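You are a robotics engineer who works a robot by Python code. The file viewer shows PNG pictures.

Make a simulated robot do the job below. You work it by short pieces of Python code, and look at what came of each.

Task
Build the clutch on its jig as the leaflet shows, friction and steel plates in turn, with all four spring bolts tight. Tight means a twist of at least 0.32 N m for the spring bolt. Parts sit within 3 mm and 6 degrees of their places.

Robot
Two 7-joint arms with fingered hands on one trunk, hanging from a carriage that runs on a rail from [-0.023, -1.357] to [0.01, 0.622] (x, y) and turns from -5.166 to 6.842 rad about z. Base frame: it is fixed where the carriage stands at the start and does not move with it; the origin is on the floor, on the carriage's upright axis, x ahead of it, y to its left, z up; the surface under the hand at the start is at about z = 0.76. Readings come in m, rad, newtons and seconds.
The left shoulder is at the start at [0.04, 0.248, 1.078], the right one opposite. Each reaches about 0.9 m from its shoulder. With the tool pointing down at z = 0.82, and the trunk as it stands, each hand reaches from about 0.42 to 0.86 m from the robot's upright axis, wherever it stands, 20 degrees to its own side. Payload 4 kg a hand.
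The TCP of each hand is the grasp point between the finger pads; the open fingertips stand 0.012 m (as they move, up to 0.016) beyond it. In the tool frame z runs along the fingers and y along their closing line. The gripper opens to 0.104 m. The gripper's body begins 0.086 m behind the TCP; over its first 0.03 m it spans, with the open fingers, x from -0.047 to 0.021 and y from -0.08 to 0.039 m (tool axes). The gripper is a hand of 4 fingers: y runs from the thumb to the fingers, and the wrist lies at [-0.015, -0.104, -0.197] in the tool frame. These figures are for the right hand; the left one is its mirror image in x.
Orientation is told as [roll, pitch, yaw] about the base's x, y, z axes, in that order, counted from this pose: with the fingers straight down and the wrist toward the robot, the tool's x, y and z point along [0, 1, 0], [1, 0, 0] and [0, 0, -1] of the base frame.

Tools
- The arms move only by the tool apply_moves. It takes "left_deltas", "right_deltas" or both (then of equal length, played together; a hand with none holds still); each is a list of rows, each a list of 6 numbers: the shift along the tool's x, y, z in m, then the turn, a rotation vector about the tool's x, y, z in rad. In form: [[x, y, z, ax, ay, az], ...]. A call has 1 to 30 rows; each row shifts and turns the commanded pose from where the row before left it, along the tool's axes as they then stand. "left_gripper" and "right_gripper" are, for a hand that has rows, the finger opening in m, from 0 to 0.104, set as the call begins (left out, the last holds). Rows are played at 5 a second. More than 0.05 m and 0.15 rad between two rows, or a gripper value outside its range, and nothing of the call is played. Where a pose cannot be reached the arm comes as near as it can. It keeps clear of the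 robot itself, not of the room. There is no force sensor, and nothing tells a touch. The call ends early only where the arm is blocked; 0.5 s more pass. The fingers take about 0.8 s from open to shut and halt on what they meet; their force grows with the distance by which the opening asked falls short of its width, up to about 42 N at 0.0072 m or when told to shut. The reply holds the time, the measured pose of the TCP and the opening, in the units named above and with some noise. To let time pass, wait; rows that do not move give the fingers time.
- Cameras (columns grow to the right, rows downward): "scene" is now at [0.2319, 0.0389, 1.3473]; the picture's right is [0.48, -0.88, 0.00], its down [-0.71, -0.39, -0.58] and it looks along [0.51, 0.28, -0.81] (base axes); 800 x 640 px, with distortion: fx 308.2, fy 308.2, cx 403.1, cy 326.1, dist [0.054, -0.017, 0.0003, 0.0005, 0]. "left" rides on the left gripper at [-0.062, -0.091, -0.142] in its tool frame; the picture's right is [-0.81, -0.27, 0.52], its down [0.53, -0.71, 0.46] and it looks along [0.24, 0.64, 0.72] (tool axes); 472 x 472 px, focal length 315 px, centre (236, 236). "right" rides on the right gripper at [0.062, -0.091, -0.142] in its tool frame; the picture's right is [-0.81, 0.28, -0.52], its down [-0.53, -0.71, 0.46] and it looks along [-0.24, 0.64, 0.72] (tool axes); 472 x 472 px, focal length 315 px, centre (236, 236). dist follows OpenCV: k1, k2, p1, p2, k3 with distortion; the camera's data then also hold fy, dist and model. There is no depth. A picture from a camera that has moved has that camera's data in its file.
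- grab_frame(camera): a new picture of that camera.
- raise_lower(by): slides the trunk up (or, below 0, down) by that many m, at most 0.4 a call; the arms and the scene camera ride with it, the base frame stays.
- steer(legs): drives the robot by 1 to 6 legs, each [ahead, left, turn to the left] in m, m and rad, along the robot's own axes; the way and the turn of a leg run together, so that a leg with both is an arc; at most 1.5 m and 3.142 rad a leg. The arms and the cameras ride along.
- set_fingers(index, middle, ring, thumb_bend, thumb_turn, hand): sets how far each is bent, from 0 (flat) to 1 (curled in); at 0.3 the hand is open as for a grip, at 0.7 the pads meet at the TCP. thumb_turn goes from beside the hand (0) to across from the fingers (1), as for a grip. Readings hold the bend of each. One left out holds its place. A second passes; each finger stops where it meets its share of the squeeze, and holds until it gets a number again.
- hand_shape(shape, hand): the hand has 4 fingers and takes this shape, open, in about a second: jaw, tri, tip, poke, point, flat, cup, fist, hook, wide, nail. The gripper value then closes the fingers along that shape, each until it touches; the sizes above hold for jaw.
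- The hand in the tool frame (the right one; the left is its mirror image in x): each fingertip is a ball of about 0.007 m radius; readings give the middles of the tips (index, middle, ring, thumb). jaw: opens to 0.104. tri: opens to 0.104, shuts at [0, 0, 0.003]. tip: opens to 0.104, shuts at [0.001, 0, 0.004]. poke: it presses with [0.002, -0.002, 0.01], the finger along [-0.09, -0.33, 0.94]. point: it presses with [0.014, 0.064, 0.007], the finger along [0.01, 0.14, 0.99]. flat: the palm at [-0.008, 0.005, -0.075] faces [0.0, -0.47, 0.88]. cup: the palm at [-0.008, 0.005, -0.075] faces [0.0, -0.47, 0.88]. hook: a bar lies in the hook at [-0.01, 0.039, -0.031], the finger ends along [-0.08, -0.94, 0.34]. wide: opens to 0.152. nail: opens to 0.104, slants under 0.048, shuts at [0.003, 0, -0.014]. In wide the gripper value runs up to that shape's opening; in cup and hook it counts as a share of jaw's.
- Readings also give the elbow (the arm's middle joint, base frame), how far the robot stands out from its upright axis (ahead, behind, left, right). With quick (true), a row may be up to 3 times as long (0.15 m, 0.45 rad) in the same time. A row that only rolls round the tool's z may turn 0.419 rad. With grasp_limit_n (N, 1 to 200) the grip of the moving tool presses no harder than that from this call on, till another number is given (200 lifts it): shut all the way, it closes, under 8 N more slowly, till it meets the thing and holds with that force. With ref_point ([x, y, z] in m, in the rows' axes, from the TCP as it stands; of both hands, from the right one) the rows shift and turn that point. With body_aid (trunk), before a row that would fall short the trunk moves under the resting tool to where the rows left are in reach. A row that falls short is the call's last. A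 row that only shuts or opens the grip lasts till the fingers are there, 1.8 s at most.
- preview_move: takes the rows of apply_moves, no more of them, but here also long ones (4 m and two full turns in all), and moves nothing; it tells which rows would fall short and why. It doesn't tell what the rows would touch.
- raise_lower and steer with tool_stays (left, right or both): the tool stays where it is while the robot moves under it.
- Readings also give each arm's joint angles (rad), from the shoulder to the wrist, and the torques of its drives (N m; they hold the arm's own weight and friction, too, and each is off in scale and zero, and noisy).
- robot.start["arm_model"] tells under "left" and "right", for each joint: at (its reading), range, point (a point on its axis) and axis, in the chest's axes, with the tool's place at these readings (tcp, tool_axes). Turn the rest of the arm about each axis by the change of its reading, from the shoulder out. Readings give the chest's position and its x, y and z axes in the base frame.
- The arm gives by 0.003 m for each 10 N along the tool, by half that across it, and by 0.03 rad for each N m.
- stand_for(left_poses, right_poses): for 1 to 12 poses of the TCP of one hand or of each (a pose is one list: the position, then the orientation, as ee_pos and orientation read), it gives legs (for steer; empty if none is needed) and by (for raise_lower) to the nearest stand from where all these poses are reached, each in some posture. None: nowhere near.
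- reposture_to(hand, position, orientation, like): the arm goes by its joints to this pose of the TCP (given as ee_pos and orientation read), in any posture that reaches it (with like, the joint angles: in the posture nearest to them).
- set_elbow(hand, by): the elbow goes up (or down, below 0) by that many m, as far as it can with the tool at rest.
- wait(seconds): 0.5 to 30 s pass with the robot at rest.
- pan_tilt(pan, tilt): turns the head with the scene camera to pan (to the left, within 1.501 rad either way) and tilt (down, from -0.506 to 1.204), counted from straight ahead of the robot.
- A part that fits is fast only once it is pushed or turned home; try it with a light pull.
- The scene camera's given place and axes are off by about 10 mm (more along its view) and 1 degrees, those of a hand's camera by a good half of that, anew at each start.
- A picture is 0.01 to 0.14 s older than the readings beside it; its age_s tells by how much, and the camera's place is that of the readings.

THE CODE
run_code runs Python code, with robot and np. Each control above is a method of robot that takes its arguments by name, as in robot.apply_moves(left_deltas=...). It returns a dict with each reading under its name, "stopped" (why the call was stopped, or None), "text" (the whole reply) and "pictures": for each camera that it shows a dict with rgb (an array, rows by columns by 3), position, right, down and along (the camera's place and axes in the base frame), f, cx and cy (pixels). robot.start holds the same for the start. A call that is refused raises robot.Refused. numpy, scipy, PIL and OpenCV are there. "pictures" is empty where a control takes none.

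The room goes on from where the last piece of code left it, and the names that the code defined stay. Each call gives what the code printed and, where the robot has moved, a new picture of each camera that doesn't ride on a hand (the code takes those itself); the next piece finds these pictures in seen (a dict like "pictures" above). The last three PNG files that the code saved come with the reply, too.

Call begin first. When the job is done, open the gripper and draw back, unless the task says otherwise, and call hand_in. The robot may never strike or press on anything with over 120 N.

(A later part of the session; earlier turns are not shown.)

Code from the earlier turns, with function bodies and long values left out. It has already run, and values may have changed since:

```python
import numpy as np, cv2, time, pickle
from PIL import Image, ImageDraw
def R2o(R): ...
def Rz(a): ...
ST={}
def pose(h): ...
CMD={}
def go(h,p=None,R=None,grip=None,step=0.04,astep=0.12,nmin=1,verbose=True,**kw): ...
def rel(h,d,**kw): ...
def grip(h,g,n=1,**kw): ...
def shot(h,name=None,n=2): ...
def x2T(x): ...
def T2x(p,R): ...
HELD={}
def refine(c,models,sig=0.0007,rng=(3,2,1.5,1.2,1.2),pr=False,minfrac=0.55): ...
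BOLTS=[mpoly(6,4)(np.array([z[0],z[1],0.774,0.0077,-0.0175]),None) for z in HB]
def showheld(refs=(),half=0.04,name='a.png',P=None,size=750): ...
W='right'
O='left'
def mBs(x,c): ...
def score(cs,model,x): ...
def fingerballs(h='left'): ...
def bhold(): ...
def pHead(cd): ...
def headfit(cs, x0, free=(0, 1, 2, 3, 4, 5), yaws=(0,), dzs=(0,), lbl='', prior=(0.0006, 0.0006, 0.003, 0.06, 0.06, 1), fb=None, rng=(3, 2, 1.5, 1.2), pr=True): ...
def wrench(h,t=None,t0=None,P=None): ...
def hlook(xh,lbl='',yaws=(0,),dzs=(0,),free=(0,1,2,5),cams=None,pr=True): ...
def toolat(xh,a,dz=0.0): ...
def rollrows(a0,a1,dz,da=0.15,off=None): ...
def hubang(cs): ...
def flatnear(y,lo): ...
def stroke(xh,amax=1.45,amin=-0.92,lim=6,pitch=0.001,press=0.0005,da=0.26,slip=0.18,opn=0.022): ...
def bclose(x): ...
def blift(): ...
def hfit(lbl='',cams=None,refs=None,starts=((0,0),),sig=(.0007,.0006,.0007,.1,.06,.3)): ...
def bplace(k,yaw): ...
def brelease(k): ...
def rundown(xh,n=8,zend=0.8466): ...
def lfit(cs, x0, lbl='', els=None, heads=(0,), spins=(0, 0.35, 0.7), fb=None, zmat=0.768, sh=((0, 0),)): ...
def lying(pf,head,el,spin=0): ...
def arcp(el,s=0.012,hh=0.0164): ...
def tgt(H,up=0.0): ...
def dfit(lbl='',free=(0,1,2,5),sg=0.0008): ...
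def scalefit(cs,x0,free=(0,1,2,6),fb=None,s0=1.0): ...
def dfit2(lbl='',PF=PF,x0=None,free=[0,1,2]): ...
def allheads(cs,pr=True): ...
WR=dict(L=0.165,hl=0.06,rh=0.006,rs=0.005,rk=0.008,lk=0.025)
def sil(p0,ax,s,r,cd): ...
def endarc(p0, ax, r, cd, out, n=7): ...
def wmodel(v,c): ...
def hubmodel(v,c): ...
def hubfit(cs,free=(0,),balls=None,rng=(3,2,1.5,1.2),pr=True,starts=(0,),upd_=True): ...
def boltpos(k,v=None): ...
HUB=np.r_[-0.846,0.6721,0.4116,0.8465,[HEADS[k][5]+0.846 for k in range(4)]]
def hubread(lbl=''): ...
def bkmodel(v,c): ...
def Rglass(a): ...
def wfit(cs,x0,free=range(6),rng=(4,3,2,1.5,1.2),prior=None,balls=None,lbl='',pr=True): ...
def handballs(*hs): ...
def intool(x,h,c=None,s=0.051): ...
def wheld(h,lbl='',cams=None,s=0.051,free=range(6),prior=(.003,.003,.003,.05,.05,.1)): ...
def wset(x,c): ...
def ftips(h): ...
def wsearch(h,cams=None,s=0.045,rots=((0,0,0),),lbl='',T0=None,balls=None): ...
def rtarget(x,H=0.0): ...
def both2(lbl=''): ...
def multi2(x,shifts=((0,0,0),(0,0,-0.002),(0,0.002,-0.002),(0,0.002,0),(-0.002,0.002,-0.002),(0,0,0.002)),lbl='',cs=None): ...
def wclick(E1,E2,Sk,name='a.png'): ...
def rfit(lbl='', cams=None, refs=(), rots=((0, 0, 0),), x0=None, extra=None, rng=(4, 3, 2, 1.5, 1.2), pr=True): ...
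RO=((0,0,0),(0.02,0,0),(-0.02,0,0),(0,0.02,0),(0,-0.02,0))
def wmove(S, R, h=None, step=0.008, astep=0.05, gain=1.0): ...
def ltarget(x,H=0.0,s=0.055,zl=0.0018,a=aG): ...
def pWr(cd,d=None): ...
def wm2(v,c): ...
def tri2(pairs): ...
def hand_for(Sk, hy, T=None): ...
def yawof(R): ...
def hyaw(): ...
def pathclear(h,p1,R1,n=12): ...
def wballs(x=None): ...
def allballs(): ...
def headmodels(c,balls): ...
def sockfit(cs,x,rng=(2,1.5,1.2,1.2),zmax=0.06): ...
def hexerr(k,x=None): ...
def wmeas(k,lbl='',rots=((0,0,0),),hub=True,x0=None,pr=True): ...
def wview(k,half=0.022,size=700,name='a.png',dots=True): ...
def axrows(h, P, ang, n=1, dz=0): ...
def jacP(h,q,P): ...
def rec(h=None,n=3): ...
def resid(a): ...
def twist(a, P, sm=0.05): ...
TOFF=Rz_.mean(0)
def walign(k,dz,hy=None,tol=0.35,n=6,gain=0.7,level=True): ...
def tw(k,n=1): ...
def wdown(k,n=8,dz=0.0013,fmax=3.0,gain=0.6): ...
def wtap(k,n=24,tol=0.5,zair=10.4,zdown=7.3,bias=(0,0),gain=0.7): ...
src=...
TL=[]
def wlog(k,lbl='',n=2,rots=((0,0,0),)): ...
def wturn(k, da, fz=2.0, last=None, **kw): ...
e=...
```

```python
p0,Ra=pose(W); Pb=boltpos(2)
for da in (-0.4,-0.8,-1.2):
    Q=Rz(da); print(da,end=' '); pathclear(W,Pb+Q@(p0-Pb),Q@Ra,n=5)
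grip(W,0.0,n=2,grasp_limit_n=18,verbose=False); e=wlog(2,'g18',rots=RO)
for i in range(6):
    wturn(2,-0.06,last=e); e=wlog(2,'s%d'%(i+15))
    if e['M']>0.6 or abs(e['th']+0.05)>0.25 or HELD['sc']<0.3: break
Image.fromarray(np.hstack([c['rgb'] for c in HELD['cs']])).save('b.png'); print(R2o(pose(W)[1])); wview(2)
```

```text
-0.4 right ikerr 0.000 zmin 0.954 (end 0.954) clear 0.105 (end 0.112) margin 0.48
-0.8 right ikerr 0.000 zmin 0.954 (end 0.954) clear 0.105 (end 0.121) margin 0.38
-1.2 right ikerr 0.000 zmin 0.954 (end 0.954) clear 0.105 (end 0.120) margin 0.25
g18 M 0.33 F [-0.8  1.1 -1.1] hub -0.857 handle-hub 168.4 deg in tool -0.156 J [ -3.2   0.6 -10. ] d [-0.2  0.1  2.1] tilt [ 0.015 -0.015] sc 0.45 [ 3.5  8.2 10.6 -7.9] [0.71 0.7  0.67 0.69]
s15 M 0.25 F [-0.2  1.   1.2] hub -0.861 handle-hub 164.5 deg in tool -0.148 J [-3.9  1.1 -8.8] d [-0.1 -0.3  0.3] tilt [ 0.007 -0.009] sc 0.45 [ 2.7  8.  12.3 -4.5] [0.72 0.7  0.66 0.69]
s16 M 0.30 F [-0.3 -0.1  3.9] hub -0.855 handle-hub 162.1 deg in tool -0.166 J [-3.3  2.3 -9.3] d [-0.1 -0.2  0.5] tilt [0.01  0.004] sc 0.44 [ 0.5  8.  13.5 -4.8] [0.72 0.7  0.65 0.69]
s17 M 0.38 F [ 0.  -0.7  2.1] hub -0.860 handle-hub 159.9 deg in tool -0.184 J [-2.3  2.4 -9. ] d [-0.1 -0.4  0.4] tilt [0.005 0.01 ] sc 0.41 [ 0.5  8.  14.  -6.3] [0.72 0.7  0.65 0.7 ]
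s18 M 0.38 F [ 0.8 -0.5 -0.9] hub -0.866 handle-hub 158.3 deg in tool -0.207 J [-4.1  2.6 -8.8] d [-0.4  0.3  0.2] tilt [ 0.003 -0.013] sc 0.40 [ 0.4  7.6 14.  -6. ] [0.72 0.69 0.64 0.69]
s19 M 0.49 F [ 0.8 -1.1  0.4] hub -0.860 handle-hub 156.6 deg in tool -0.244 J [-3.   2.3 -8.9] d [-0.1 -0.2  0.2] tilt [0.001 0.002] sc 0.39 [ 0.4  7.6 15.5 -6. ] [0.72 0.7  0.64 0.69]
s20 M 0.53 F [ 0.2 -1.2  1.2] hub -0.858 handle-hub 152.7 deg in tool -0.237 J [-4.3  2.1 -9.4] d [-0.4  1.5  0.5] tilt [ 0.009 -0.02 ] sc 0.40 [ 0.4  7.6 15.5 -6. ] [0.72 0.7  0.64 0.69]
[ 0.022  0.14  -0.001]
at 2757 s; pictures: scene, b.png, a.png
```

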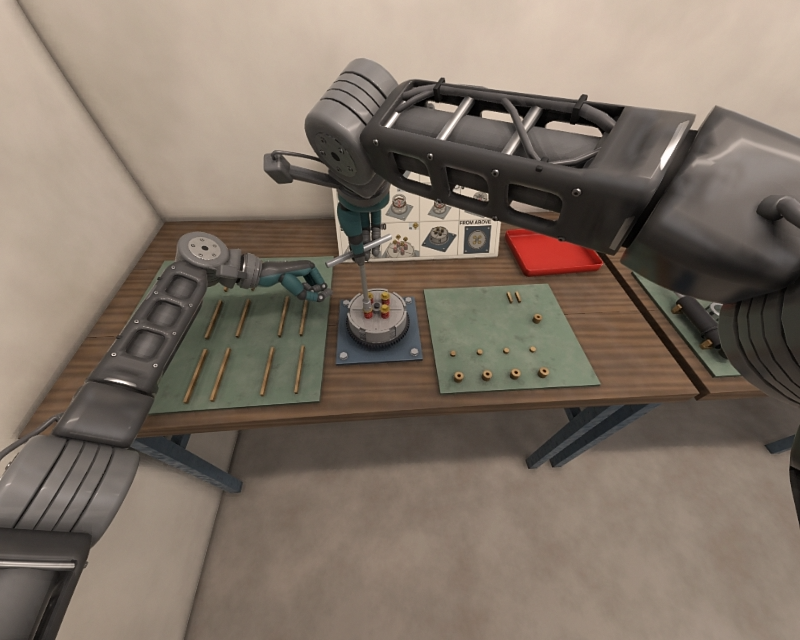

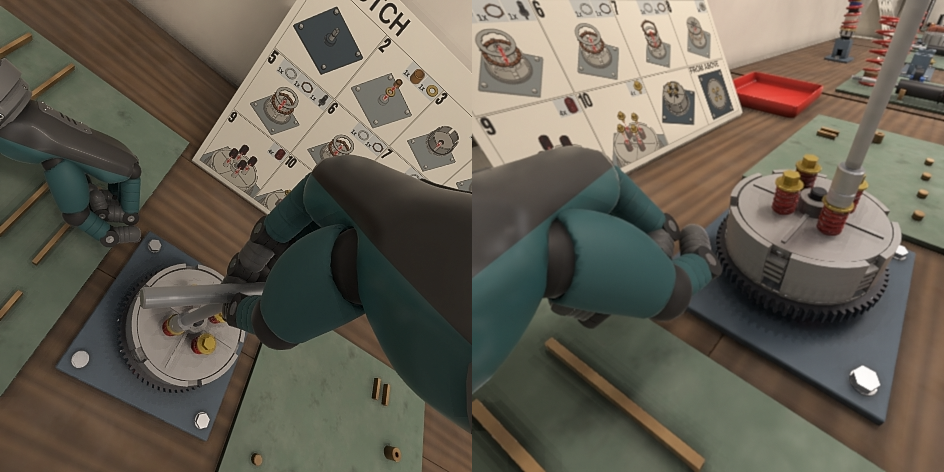

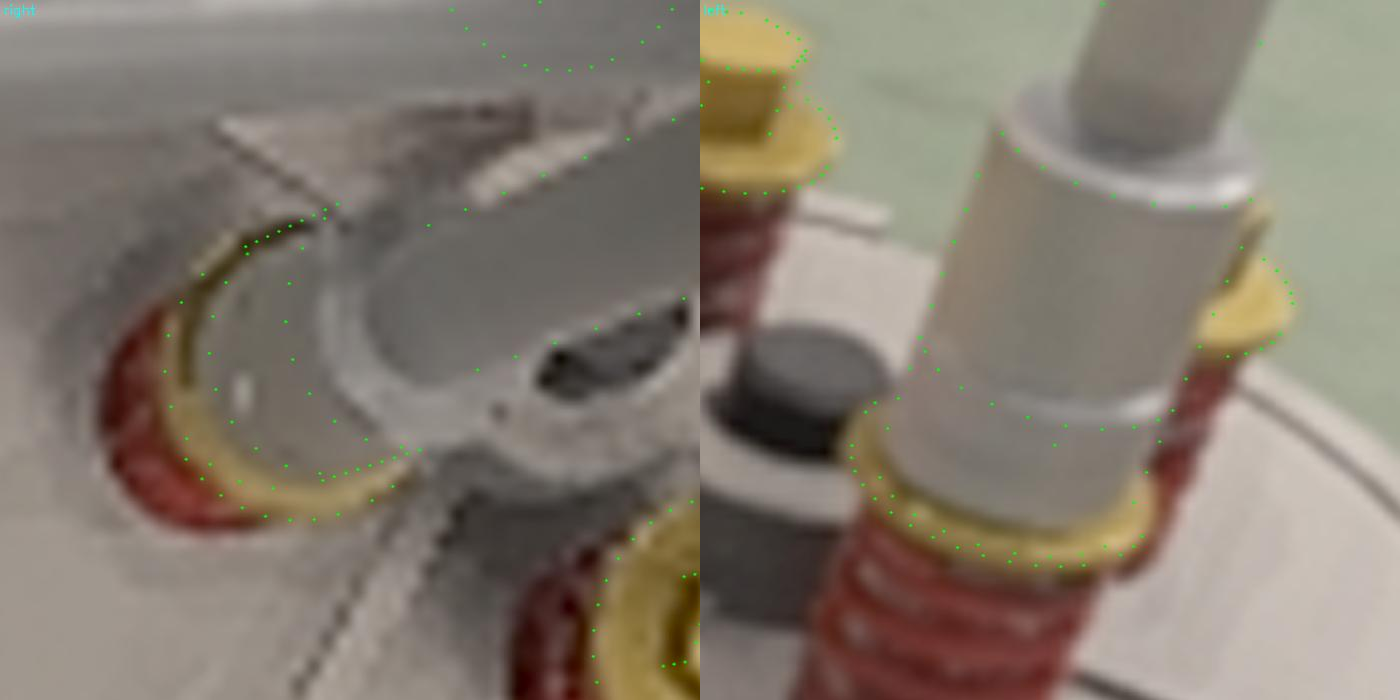

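```python
a=rec(n=5); Pk=boltpos(2)+[0,0,0.005]; print('resid',np.round(resid(a)-TOFF,2),'sd',np.round(a['sd'],2))
for sm in (0.02,0.05,0.2): w,s=twist(a,Pk,sm); print(sm,np.round(w,2),np.round(s,2))
print(np.round(jacP(W,a['q'],Pk),2))
for i in range(7):
    wturn(2,0.05,last=e); e=wlog(2,'u%d'%i,rots=((0,0,0),(0,0,0.04)))
    if e['th']>0.06 or HELD['sc']<0.3: break
a=rec(n=5); print('resid',np.round(resid(a)-TOFF,2))
```

```text
resid [-1.32 -0.05 -0.24  0.06  0.33 -0.18  0.5 ] sd [0.35 0.11 0.19 0.25 0.06 0.09 0.03]
0.02 [ 0.25 -0.67  1.71 -0.   -0.    0.52] [0.23 0.18 0.43 0.02 0.02 0.04]
0.05 [ 0.24 -0.66  1.71 -0.   -0.01  0.52] [0.26 0.22 0.43 0.05 0.05 0.04]
0.2 [ 0.09 -0.62  1.69 -0.02 -0.06  0.51] [0.54 0.48 0.44 0.16 0.17 0.05]
[[ 0.17  0.21 -0.13 -0.36 -0.25  0.2   0.01]
 [ 0.   -0.41  0.48  0.1   0.22  0.27  0.09]
 [ 0.61  0.14  0.27 -0.28 -0.05  0.06  0.01]
 [ 0.    0.56  0.82 -0.45  0.67  0.71  0.48]
 [-1.    0.   -0.1   0.48  0.74 -0.6   0.02]
 [ 0.   -0.83  0.56  0.75 -0.07  0.38 -0.88]]
u0 M 0.36 F [ 0.2 -1.6  4.3] hub -0.859 handle-hub 154.6 deg in tool -0.223 J [-1.5  2.2 -9.2] d [-0.1 -0.4  0.1] tilt [0.001 0.02 ] sc 0.43 [ 1.1  7.6 13.7 -5.9] [0.72 0.7  0.65 0.71]
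u1 M 0.30 F [-0.6 -1.   0.5] hub -0.848 handle-hub 160.1 deg in tool -0.277 J [ -1.    3.3 -11.1] d [-2.8  1.3  1.4] tilt [0.024 0.014] sc 0.28 [ 1.4  5.  14.5 -4. ] [0.72 0.71 0.65 0.71]
resid [ 0.5  -0.77  0.42 -0.5   0.02  0.3   0.31]
at 2763 s; pictures: scene
```

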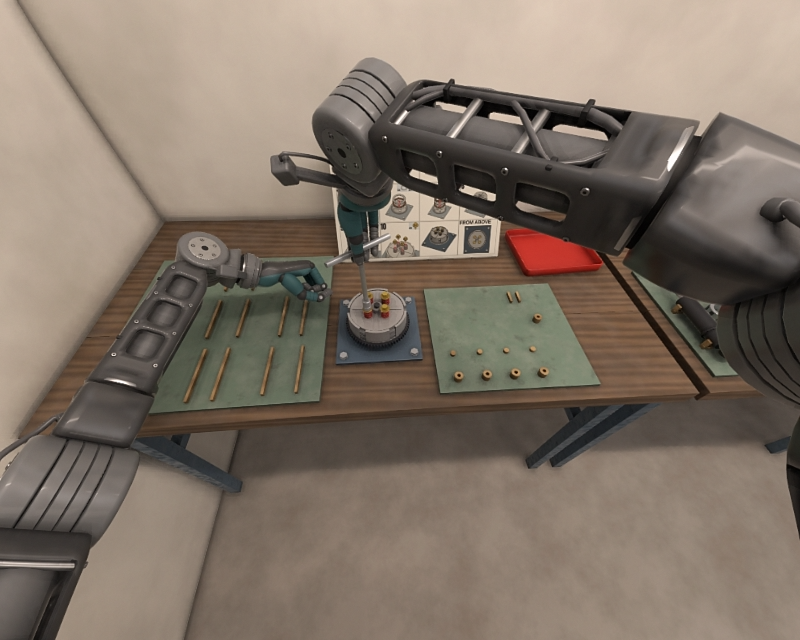

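```python
src='''
def wseat(k,starts=(-0.06,0,0.06),hub=True):
    raw=[shot(h) for h in (W,O)]; cs=[refine(c,BOLTS) for c in raw]; pt,Rt=cs[0]['tool']
    p0,R0_=HELD['T']; HELD['x']=T2x(pt+Rt@p0,Rt@R0_); bl=allballs()
    if hub: hubfit(cs,free=(0,),balls=bl,pr=False,starts=(-0.02,0,0.02))
    cs=[refine(c,headmodels(c,bl),minfrac=0.45,rng=(2,1.5,1.2,1.2)) for c in cs]; pt,Rt=cs[0]['tool']
    hb=handballs(O,W); Sk=boltpos(k)+[0.0001,-0.0003,0.0019]; Jw=pt+Rt@(p0+R0_[:,2]*WR['L']); best=None; y0=yawof(Rt@R0_)
    for s in starts:
        z=Jw-Sk; z/=np.linalg.norm(z); xx=Rz(y0+s)[:,0]; xx-=z*(xx@z); xx/=np.linalg.norm(xx)
        x=wfit(cs,T2x(Sk,np.stack([xx,np.cross(z,xx),z],1)),free=[3,4,5],balls=hb,pr=False,rng=(6,4,3,2,1.5))
        x=wfit(cs,x,balls=hb,pr=False,rng=(1.5,1.2,1.2,1.2),prior=(.0003,.0003,.0003,.05,.05,.1))
        if best is None or HELD['sc']>best[0]: best=(HELD['sc'],x,HELD['cs'])
    HELD['sc'],x,HELD['cs']=best; HELD['x']=x; HELD['xs']=x; wset(x,cs[0]); HELD['d']=(x[:3]-boltpos(k))*1000
    return HELD['d']
def wlog(k,lbl='',n=2,starts=(-0.05,0,0.05)):
    d=wseat(k,starts); w=tw(k,n=n); p,R=HELD['T']; Rw=x2T(HELD['x'])[1]; J=(p+R[:,2]*WR['L'])*1000
    e=dict(k=k,M=w[5],w=w,hub=HUB[0],hy=yawof(Rw),th=yawof(R),d=d.copy()); TL.append(e)
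    print(lbl,'M %.2f'%w[5],'F',np.round(w[:3],1),'hub %.3f'%HUB[0],'handle-hub %.1f'%np.degrees(yawof(Rw)-HUB[0]),'in tool %.3f'%yawof(R),'J',np.round(J,1),'dz %.1f'%d[2],'tilt',np.round(Rw[:2,2],3),'sc %.2f'%HELD['sc'],np.round(np.array(ST['right_fingertips'])[:,1]*1000,1))
    return e
'''
open('/workdir/runs/start0/lib32.py','a').write(src); exec(src)
e=wlog(2,'refit',starts=(-0.15,-0.1,-0.05,0,0.05)); showheld(half=0.09,size=700)
```

```text
refit M 0.24 F [-0.7 -0.9 -0.7] hub -0.846 handle-hub 165.5 in tool -0.374 J [ -1.9   3.2 -11.7] dz 2.0 tilt [0.001 0.019] sc 0.47 [ 2.1  4.6 14.5 -4. ]
at 2764 s; pictures: scene, a.png
```

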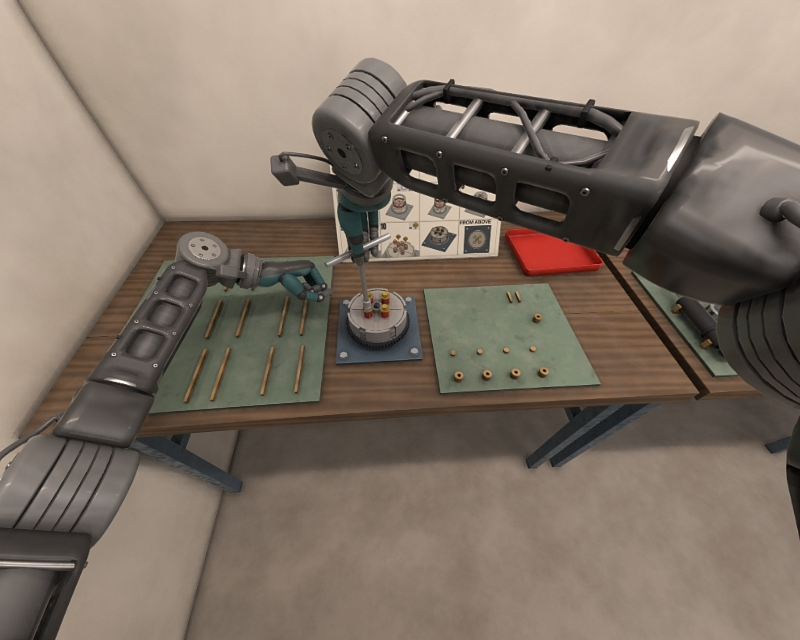

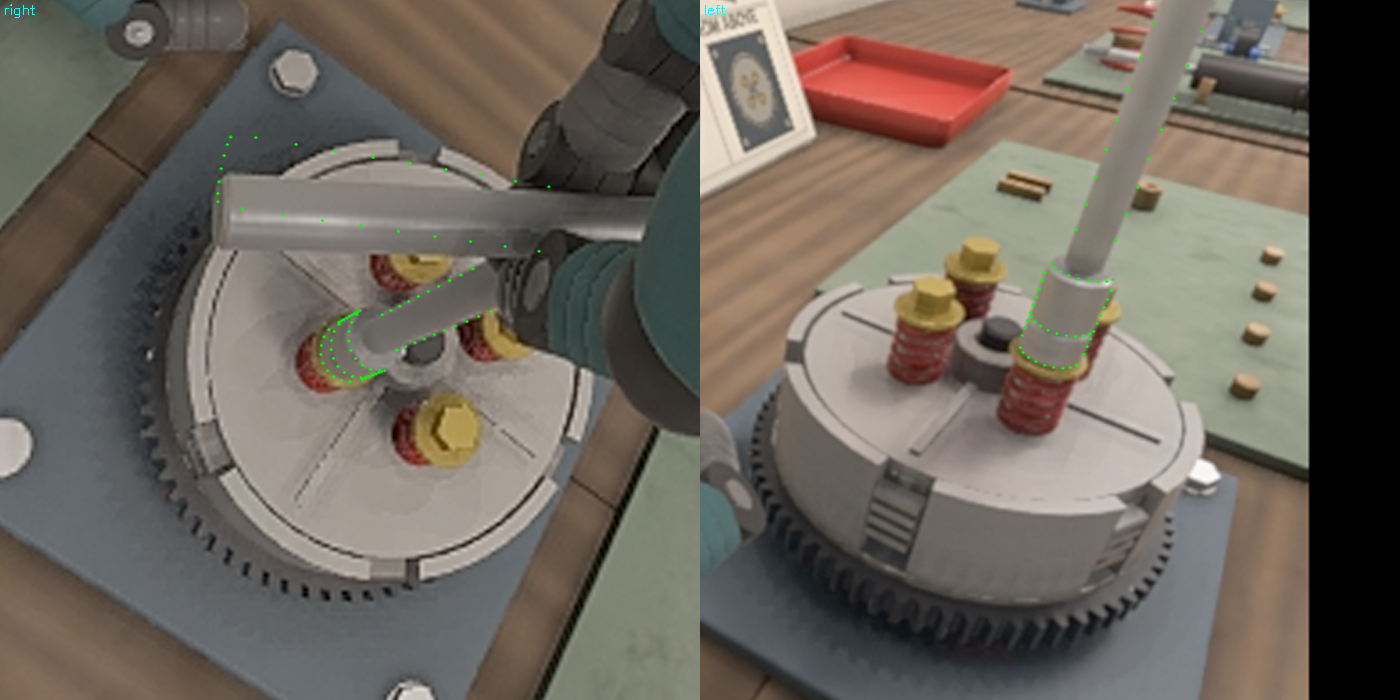

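```python
e=wlog(2,'refit',starts=(0.1,0.14,0.18,0.22,0.26))
for i in range(7):
    if e['th']>0.05 or HELD['sc']<0.35 or e['M']<0.02: break
    wturn(2,0.05,last=e); e=wlog(2,'u%d'%i,starts=(-0.02,0.02,0.05,0.08))
showheld(half=0.09,size=700)
```

```text
refit M 0.23 F [-0.8 -0.7 -0.9] hub -0.841 handle-hub 171.1 in tool -0.476 J [ -1.9   3.6 -11.7] dz 1.7 tilt [0.003 0.021] sc 0.51 [ 2.1  4.6 14.5 -3.5]
u0 M 0.13 F [-0.4 -0.1 -1.2] hub -0.843 handle-hub 171.9 in tool -0.443 J [ -0.4   3.8 -12.3] dz 1.9 tilt [0.004 0.013] sc 0.49 [ 0.9  3.1 13.  -3.1]
u1 M 0.09 F [-1.1  0.7 -0.7] hub -0.843 handle-hub 172.4 in tool -0.405 J [ -1.9   4.1 -12. ] dz 2.0 tilt [ 0.01  -0.002] sc 0.53 [ 1.3  3.1 12.  -2.5]
u2 M -0.01 F [-1.4  1.3  2.1] hub -0.849 handle-hub 172.8 in tool -0.357 J [ -4.    4.8 -12.1] dz 1.9 tilt [ 0.006 -0.004] sc 0.50 [ 2.   4.7 10.6 -2.9]
at 2768 s; pictures: scene, a.png
```

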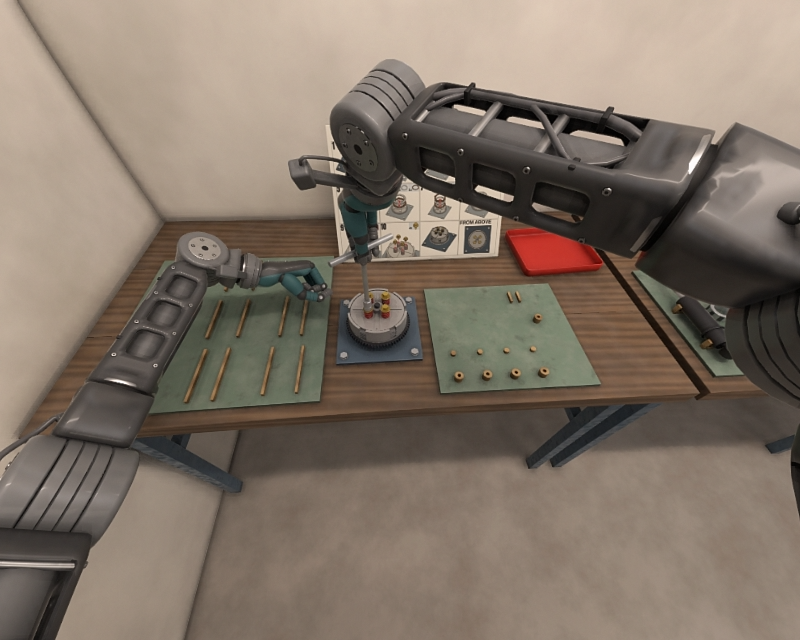

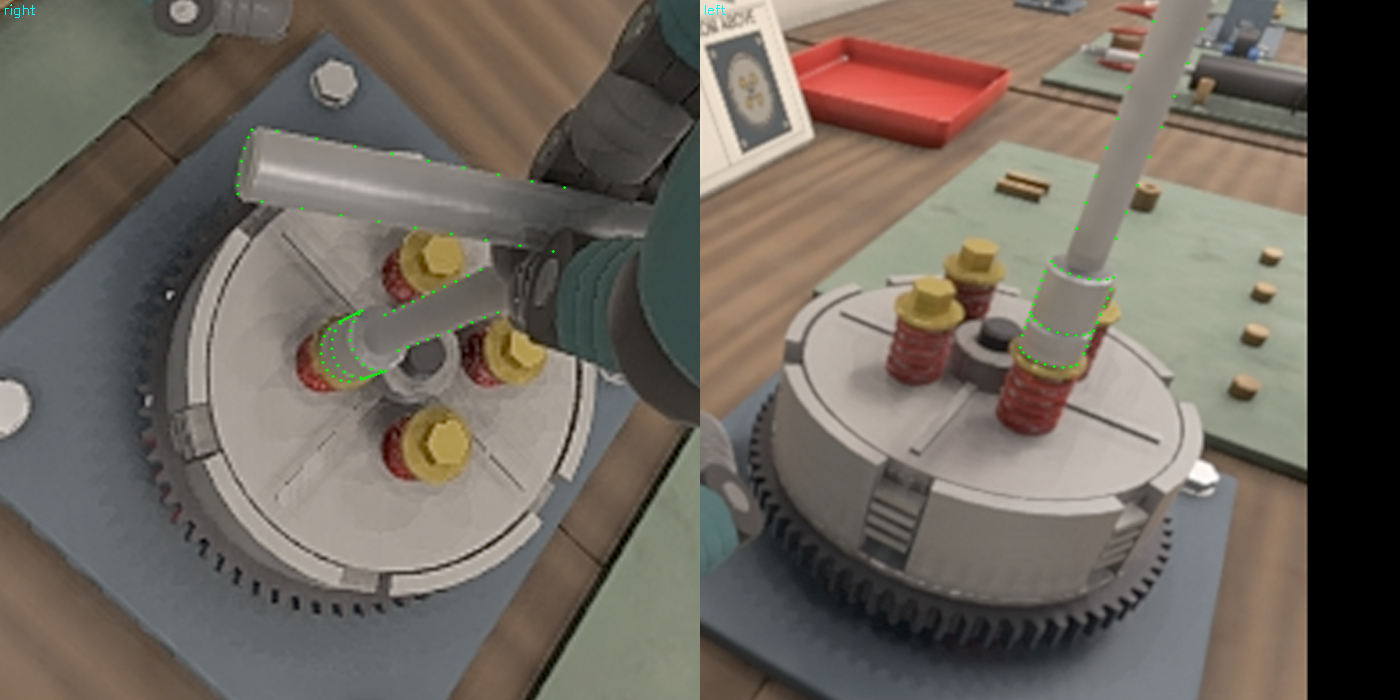

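```python
grip(W,0.0,n=2,grasp_limit_n=9,verbose=False); e=wlog(2,'g9',starts=(-0.1,-0.05,0,0.05))
for i in range(9):
    if e['th']>0.08 or HELD['sc']<0.35 or e['M']<-0.12: break
    wturn(2,0.06,last=e); e=wlog(2,'u%d'%i,starts=(-0.1,-0.06,-0.03,0.0))
showheld(half=0.09,size=700)
```

```text
g9 M 0.04 F [-0.5  0.   1.9] hub -0.849 handle-hub 172.5 in tool -0.355 J [ -1.5   3.6 -12.2] dz 1.9 tilt [-0.001 -0.001] sc 0.52 [ 1.2  4.5 11.  -4.5]
u0 M 0.01 F [-0.4 -0.1  2.2] hub -0.850 handle-hub 175.6 in tool -0.346 J [ -1.6   2.9 -12.3] dz 1.9 tilt [-0.007 -0.01 ] sc 0.53 [ 1.2  4.5 11.  -4.5]
u1 M -0.02 F [-0.6 -0.1  2. ] hub -0.847 handle-hub 179.3 in tool -0.353 J [ -1.2   3.3 -12.4] dz 1.9 tilt [-0.     0.002] sc 0.51 [ 1.2  4.5 11.  -4.5]
u2 M -0.04 F [-0.4 -0.1  3.9] hub -0.851 handle-hub 180.8 in tool -0.318 J [ -1.3   3.2 -12.3] dz 1.9 tilt [0.001 0.002] sc 0.49 [ 1.2  4.5 11.5 -4.5]
u3 M -0.06 F [-0.6 -0.6  2.9] hub -0.832 handle-hub 180.9 in tool -0.282 J [ -1.4   3.3 -12.1] dz 2.0 tilt [ 0.004 -0.001] sc 0.51 [ 1.9  4.5 11.5 -4.5]
u4 M -0.08 F [-0.2 -0.4  1.9] hub -0.825 handle-hub 180.8 in tool -0.228 J [ -1.3   3.3 -12. ] dz 1.8 tilt [0.001 0.001] sc 0.51 [ 1.9  4.5 11.5 -4.5]
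u5 M -0.12 F [-0.5 -0.5  2.5] hub -0.821 handle-hub 181.1 in tool -0.178 J [ -1.4   3.2 -11.8] dz 1.7 tilt [0.    0.001] sc 0.52 [ 3.7  4.4 11.5 -4.5]
u6 M -0.11 F [-0.3 -0.8  2. ] hub -0.790 handle-hub 180.9 in tool -0.144 J [ -1.9   3.5 -11.3] dz 1.9 tilt [0.002 0.006] sc 0.49 [ 3.7  3.4 11.5 -4.5]
u7 M -0.18 F [-0.5 -1.  -0.3] hub -0.777 handle-hub 181.1 in tool -0.102 J [ -2.    3.  -11.7] dz 1.8 tilt [0.004 0.003] sc 0.48 [ 3.7  3.2 11.5 -3.4]
at 2778 s; pictures: scene, a.png
```

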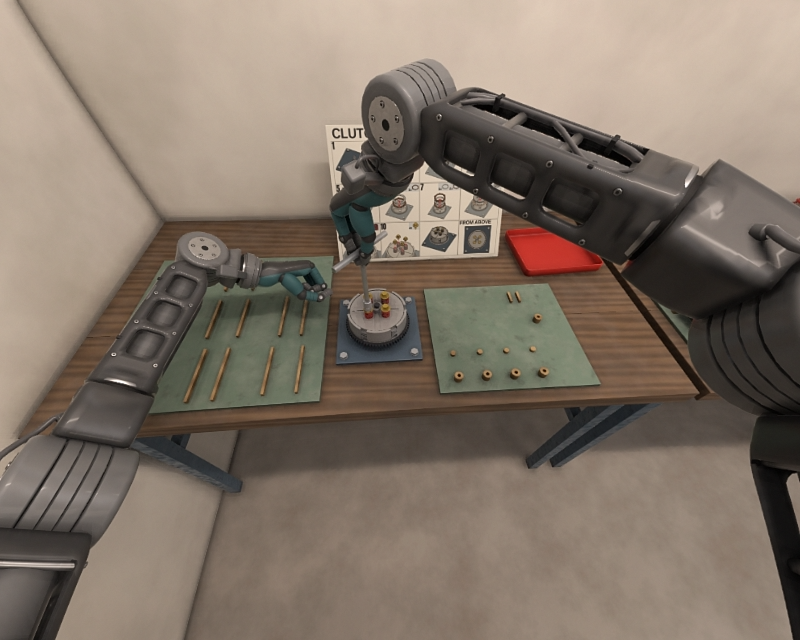

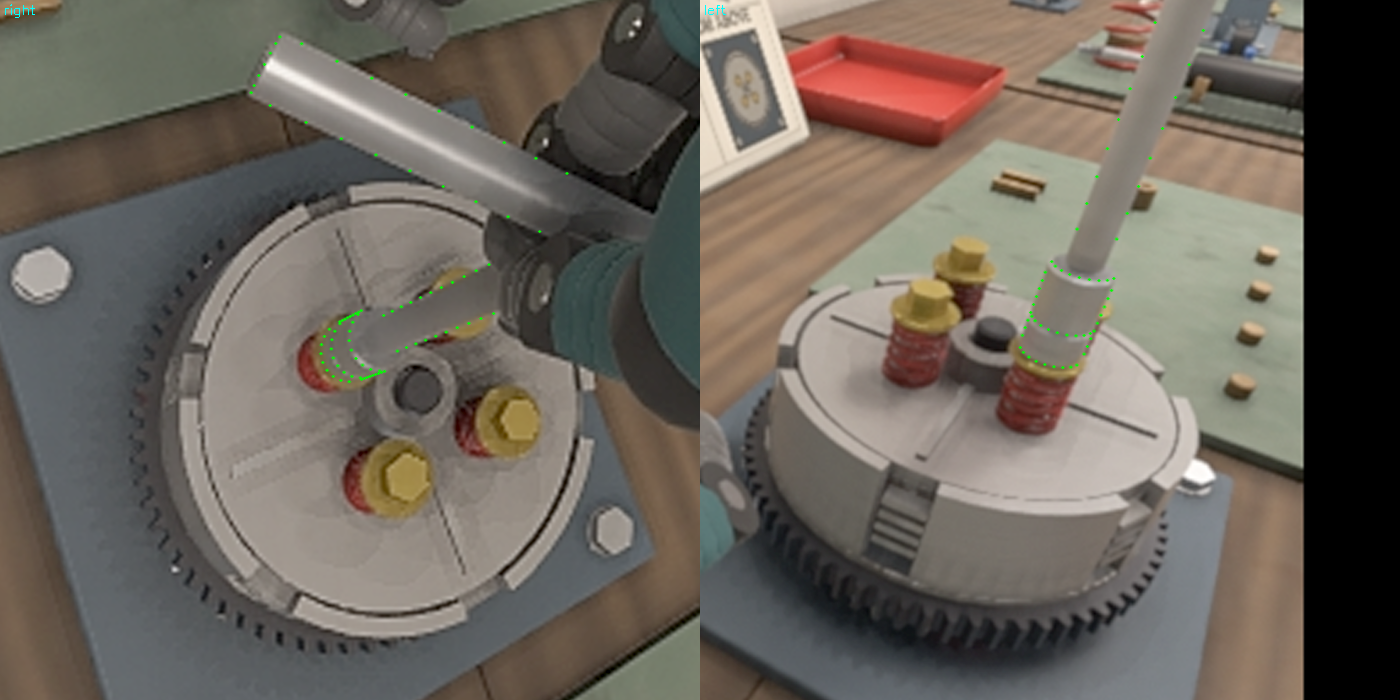

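```python
lim=9
for i in range(22):
    if e['M']>0.5 or HELD['sc']<0.35 or e['th']<-0.7: break
    if e['M']>0.15 and lim==9: lim=18; grip(W,0.0,n=2,grasp_limit_n=lim,verbose=False)
    wturn(2,-0.07 if e['M']<0.2 else -0.04,last=e); e=wlog(2,'t%d'%i,starts=(-0.02,0.02,0.05,0.08))
showheld(half=0.09,size=700)
```

```text
t0 M -0.07 F [-0.4 -0.7  1.4] hub -0.766 handle-hub 180.5 in tool -0.158 J [ -1.3   3.  -12. ] dz 1.9 tilt [0.005 0.011] sc 0.48 [ 3.7  4.  11.5 -3.7]
t1 M -0.09 F [-0.5 -0.5  4.2] hub -0.771 handle-hub 180.3 in tool -0.218 J [ -1.3   3.  -12. ] dz 1.9 tilt [0.006 0.007] sc 0.48 [ 1.4  4.1 11.5 -3.7]
t2 M 0.00 F [-0.3 -0.6  2.4] hub -0.773 handle-hub 180.2 in tool -0.285 J [ -1.5   3.3 -11.9] dz 2.1 tilt [0.004 0.   ] sc 0.48 [ 1.4  4.1 11.5 -3.7]
t3 M -0.04 F [-0.4 -0.7  1.8] hub -0.777 handle-hub 179.9 in tool -0.346 J [ -2.2   2.8 -11.4] dz 2.0 tilt [-0.01  -0.009] sc 0.47 [ 3.3  4.7 11.6 -4. ]
t4 M 0.03 F [-0.6 -0.8 -0.7] hub -0.775 handle-hub 177.3 in tool -0.368 J [ -2.3   3.  -11. ] dz 2.0 tilt [-0.003 -0.008] sc 0.50 [ 2.   4.7 11.6 -4. ]
t5 M -0.03 F [-0.7 -1.1  1.4] hub -0.791 handle-hub 174.7 in tool -0.383 J [ -2.2   2.8 -11.7] dz 1.9 tilt [ 0.007 -0.002] sc 0.53 [ 2.   4.7 11.6 -3.8]
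t6 M 0.01 F [-0.7 -0.9  1.7] hub -0.801 handle-hub 173.1 in tool -0.407 J [ -2.1   2.8 -11.9] dz 1.8 tilt [-0.001  0.007] sc 0.49 [ 2.   4.7 11.6 -3.8]
t7 M 0.09 F [-0.5 -0.6  1.8] hub -0.830 handle-hub 173.1 in tool -0.452 J [ -2.1   2.7 -12. ] dz 1.9 tilt [-0.001  0.001] sc 0.52 [ 1.   4.7 12.3 -3.8]
t8 M 0.14 F [-0.6 -0.4  1.8] hub -0.861 handle-hub 173.0 in tool -0.486 J [ -2.3   2.5 -12.2] dz 1.9 tilt [-0.004 -0.004] sc 0.50 [ 0.6  4.7 13.8 -5.3]
t9 M 0.32 F [-0.6 -0.6  2.1] hub -0.859 handle-hub 172.1 in tool -0.538 J [ -2.3   1.6 -12.4] dz 1.8 tilt [-0.002 -0.005] sc 0.50 [ 0.1  2.3 14.6 -6.4]
t10 M 0.42 F [-0.5 -0.9  1.5] hub -0.863 handle-hub 172.2 in tool -0.578 J [ -2.2   1.5 -12.3] dz 1.9 tilt [-0.005  0.   ] sc 0.53 [-0.7  2.9 15.3 -5. ]
t11 M 0.64 F [-0.3 -0.4 -0.8] hub -0.866 handle-hub 172.2 in tool -0.611 J [ -1.9   1.3 -12.7] dz 2.0 tilt [-0.008  0.001] sc 0.45 [-0.9  3.2 15.4 -6. ]
at 2792 s; pictures: scene, a.png
```

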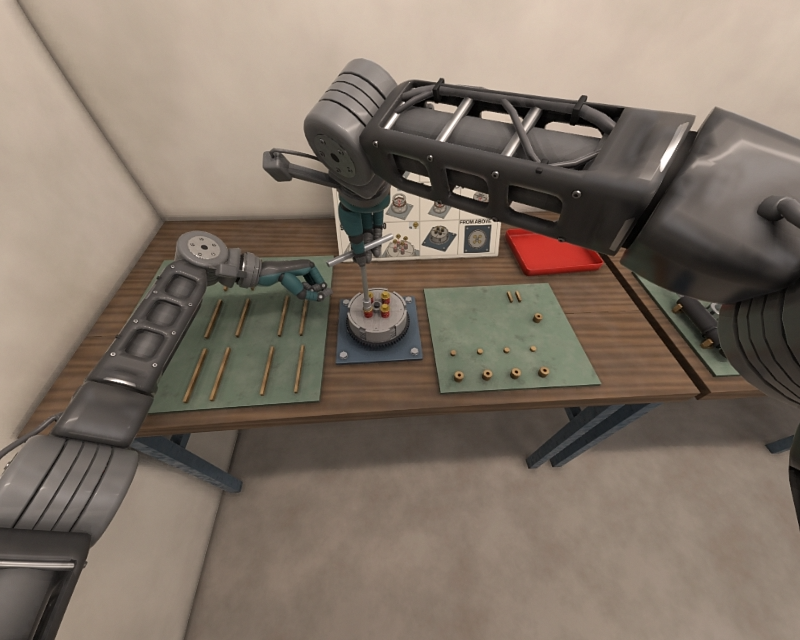

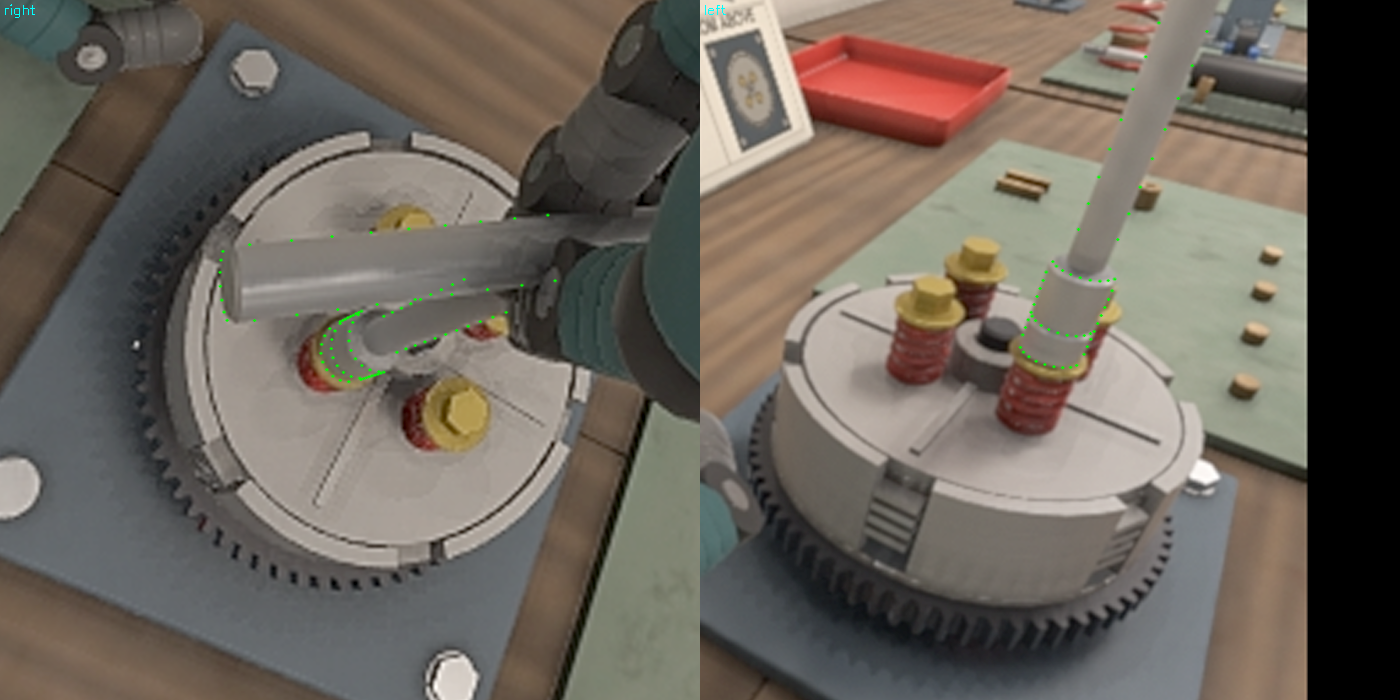

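```python
PEAK={2:0.64}; SEAT={2:172.2}
src='''
def woff(k,e):
    seat=e['hy']-e['hub']
    for i in range(3):
        wturn(k,0.05,last=e); e=wlog(k,'u%d'%i,starts=(-0.07,-0.04,-0.02,0.0))
        if e['M']<0.25: break
    grip(W,0.0,n=2,grasp_limit_n=9,verbose=False); e=wlog(k,'g9',starts=(-0.06,-0.03,0,0.03))
    for i in range(9):
        if HELD['sc']<0.35: print('poor fit'); return False
        if (e['hy']-e['hub']-seat)>np.radians(3.0) and e['M']<0.1 or e['M']<-0.08: break
        wturn(k,0.05,last=e,fz=1.0); e=wlog(k,'v%d'%i,starts=(-0.06,-0.03,0.0,0.03))
    HUB[4+k]=(seat+np.radians(4.3))%(np.pi/3)
    for i in range(7):
        p,R=x2T(HELD['x']); wmove(p+[0,0,0.0025 if i<4 else 0.004],R,step=0.003); d=wmeas(k,'lift',rots=((0,0,0),(0,0,.04),(0,0,-.04)))
        if tw(k)[2]<-4: print('sticks'); return False
        if d[2]>16: break
    return True
'''
open('/workdir/runs/start0/lib32.py','a').write(src); exec(src)
print(woff(2,e)); print(ftips(W)); showheld(half=0.09,size=700)
```

```text
u0 M 0.31 F [0.  0.2 1.1] hub -0.863 handle-hub 171.9 in tool -0.573 J [ -2.4   1.2 -11.9] dz 2.0 tilt [-0.012  0.002] sc 0.48 [-1.5  3.2 14.6 -5.4]
u1 M 0.20 F [-0.7  1.   1.8] hub -0.864 handle-hub 172.9 in tool -0.550 J [ -2.8   1.7 -12.5] dz 1.9 tilt [-0.003 -0.005] sc 0.49 [-1.5  3.2 14.4 -5.4]
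g9 M 0.30 F [-0.7  0.1  1. ] hub -0.864 handle-hub 172.3 in tool -0.536 J [ -1.2   2.  -12.9] dz 1.8 tilt [-0.002  0.003] sc 0.51 [-0.7  3.7 15.7 -4.3]
v0 M 0.14 F [-0.9  0.3  1.6] hub -0.861 handle-hub 172.4 in tool -0.493 J [ -1.9   2.2 -12.8] dz 1.9 tilt [ 0.003 -0.001] sc 0.50 [ 1.5  3.7 14.5 -4.3]
v1 M 0.05 F [-0.6  0.5 -0.1] hub -0.857 handle-hub 173.0 in tool -0.458 J [ -1.9   2.4 -12.9] dz 2.0 tilt [ 0.005 -0.005] sc 0.55 [ 1.5  3.7 12.6 -4.3]
v2 M 0.03 F [-0.5  0.3  1.6] hub -0.858 handle-hub 175.1 in tool -0.436 J [ -1.9   2.8 -12.5] dz 1.9 tilt [0.008 0.   ] sc 0.53 [ 1.5  3.7 12.4 -4.3]
v3 M -0.01 F [-0.7 -0.  -0.1] hub -0.858 handle-hub 177.8 in tool -0.434 J [ -2.2   2.7 -12.5] dz 2.0 tilt [0.005 0.001] sc 0.52 [ 1.5  3.5 12.1 -4.3]
lift d [-0.03 -0.14  3.58] (all [ 0.  -0.2  3.5]) tilt [0.002 0.001] hex 2.2 hub -0.860 sc 0.48 0.63 J [ -2.1   2.6 -13. ] S [ -5.7  22.5 125.3] hy -0.439 F [-0.7  0.  -1.8]
lift d [-0.1  -0.13  6.38] (all [-0.1 -0.2  6.3]) tilt [0.002 0.002] hex 2.2 hub -0.858 sc 0.51 0.63 J [ -2.    2.9 -12.6] S [ -5.7  22.9 125.6] hy -0.440 F [-0.9 -0.2 -2.2]
lift d [0.56 2.43 7.88] (all [0.5 2.5 7.9]) tilt [-0.001 -0.012] hex 3.4 hub -0.858 sc 0.28 0.31 J [ -2.2   3.4 -11.5] S [ -4.3  23.9 126.7] hy -0.464 F [-0.7 -0.2 -1.4]
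lift d [ 0.68  7.19 12.25] (all [ 0.5  7.  12.1]) tilt [-0.013 -0.053] hex 2.4 hub -0.858 sc 0.31 0.33 J [ -2.3   1.8 -12.7] S [  0.8  25.3 125. ] hy -0.449 F [ 0.5  0.5 -2.6]
lift d [-0.75  7.34 17.21] (all [-0.5  7.1 17. ]) tilt [ 0.006 -0.055] hex 3.4 hub -0.859 sc 0.32 0.29 J [ -2.    2.2 -12.9] S [  2.1  23.1 125.2] hy -0.465 F [ 0.4 -0.  -1.9]
True
[[5.4, 1.5, 3.2], [-10.8, 3.9, 3.7], [-26.2, 12.8, 0.1], [-0.5, -4.3, 2.8]]
at 2803 s; pictures: scene, a.png
```

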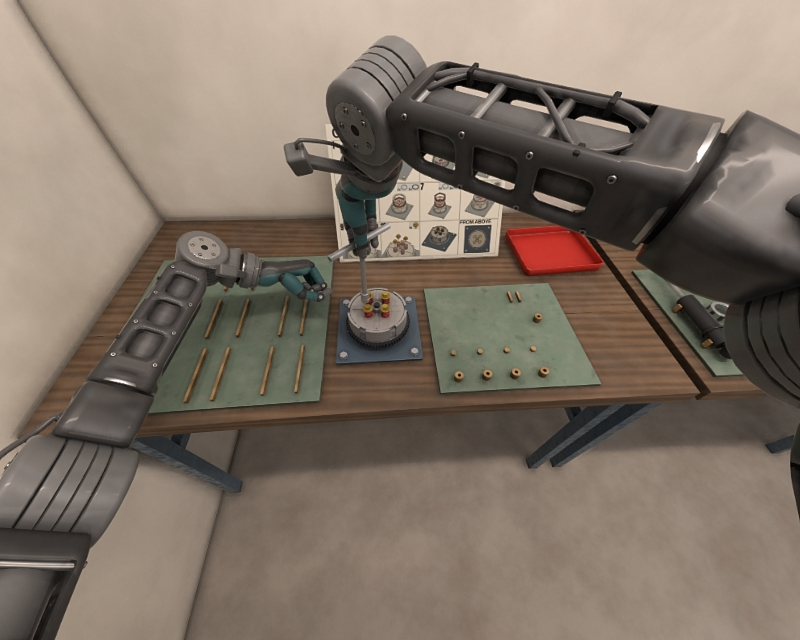

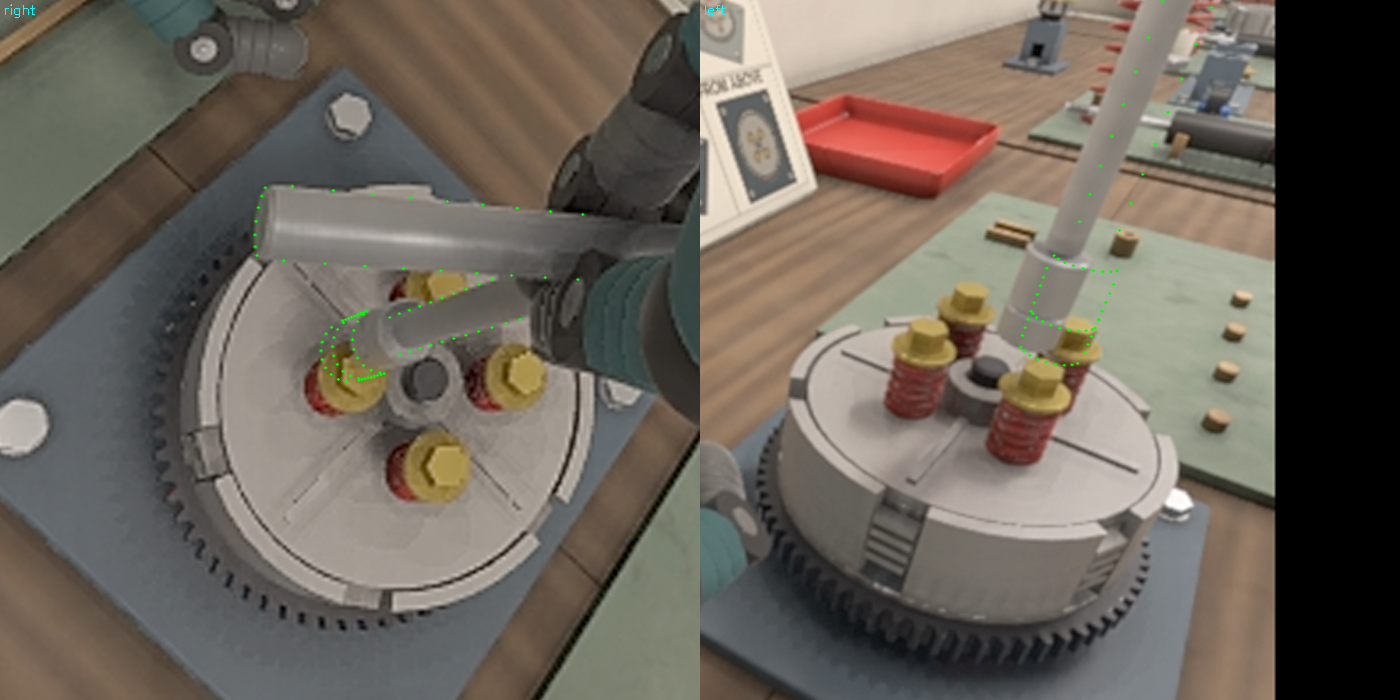

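```python
RG=[(a,b,0) for a in (-0.06,-0.03,0,0.03,0.06) for b in (-0.05,0,0.05)]
rel(W,[0,0,0.008],step=0.004,verbose=False)
d=wmeas(2,'re',rots=RG); 
if HELD['sc']<0.45: d=wmeas(2,'re',rots=RG)
v,cc=hubfit(HELD['cs'],free=range(8),balls=allballs(),upd_=False); print(np.degrees(HUB[4:]))
showheld(half=0.09,size=700)
```

```text
re d [ 7.67  2.88 23.65] (all [ 7.7  2.8 23.6]) tilt [-0.045 -0.028] hex 2.4 hub -0.859 sc 0.53 0.69 J [ -2.5   2.5 -12.3] S [ -3.7  29.5 124.7] hy -0.442 F [ 0.2  0.  -1.8]
hub -0.856 [0.6719 0.4111 0.8465] hex rel deg [50.8 20.8 57.7 34.7] sc 0.74
[50.5    22.9    56.5013 30.5   ]
at 2804 s; pictures: scene, a.png
```

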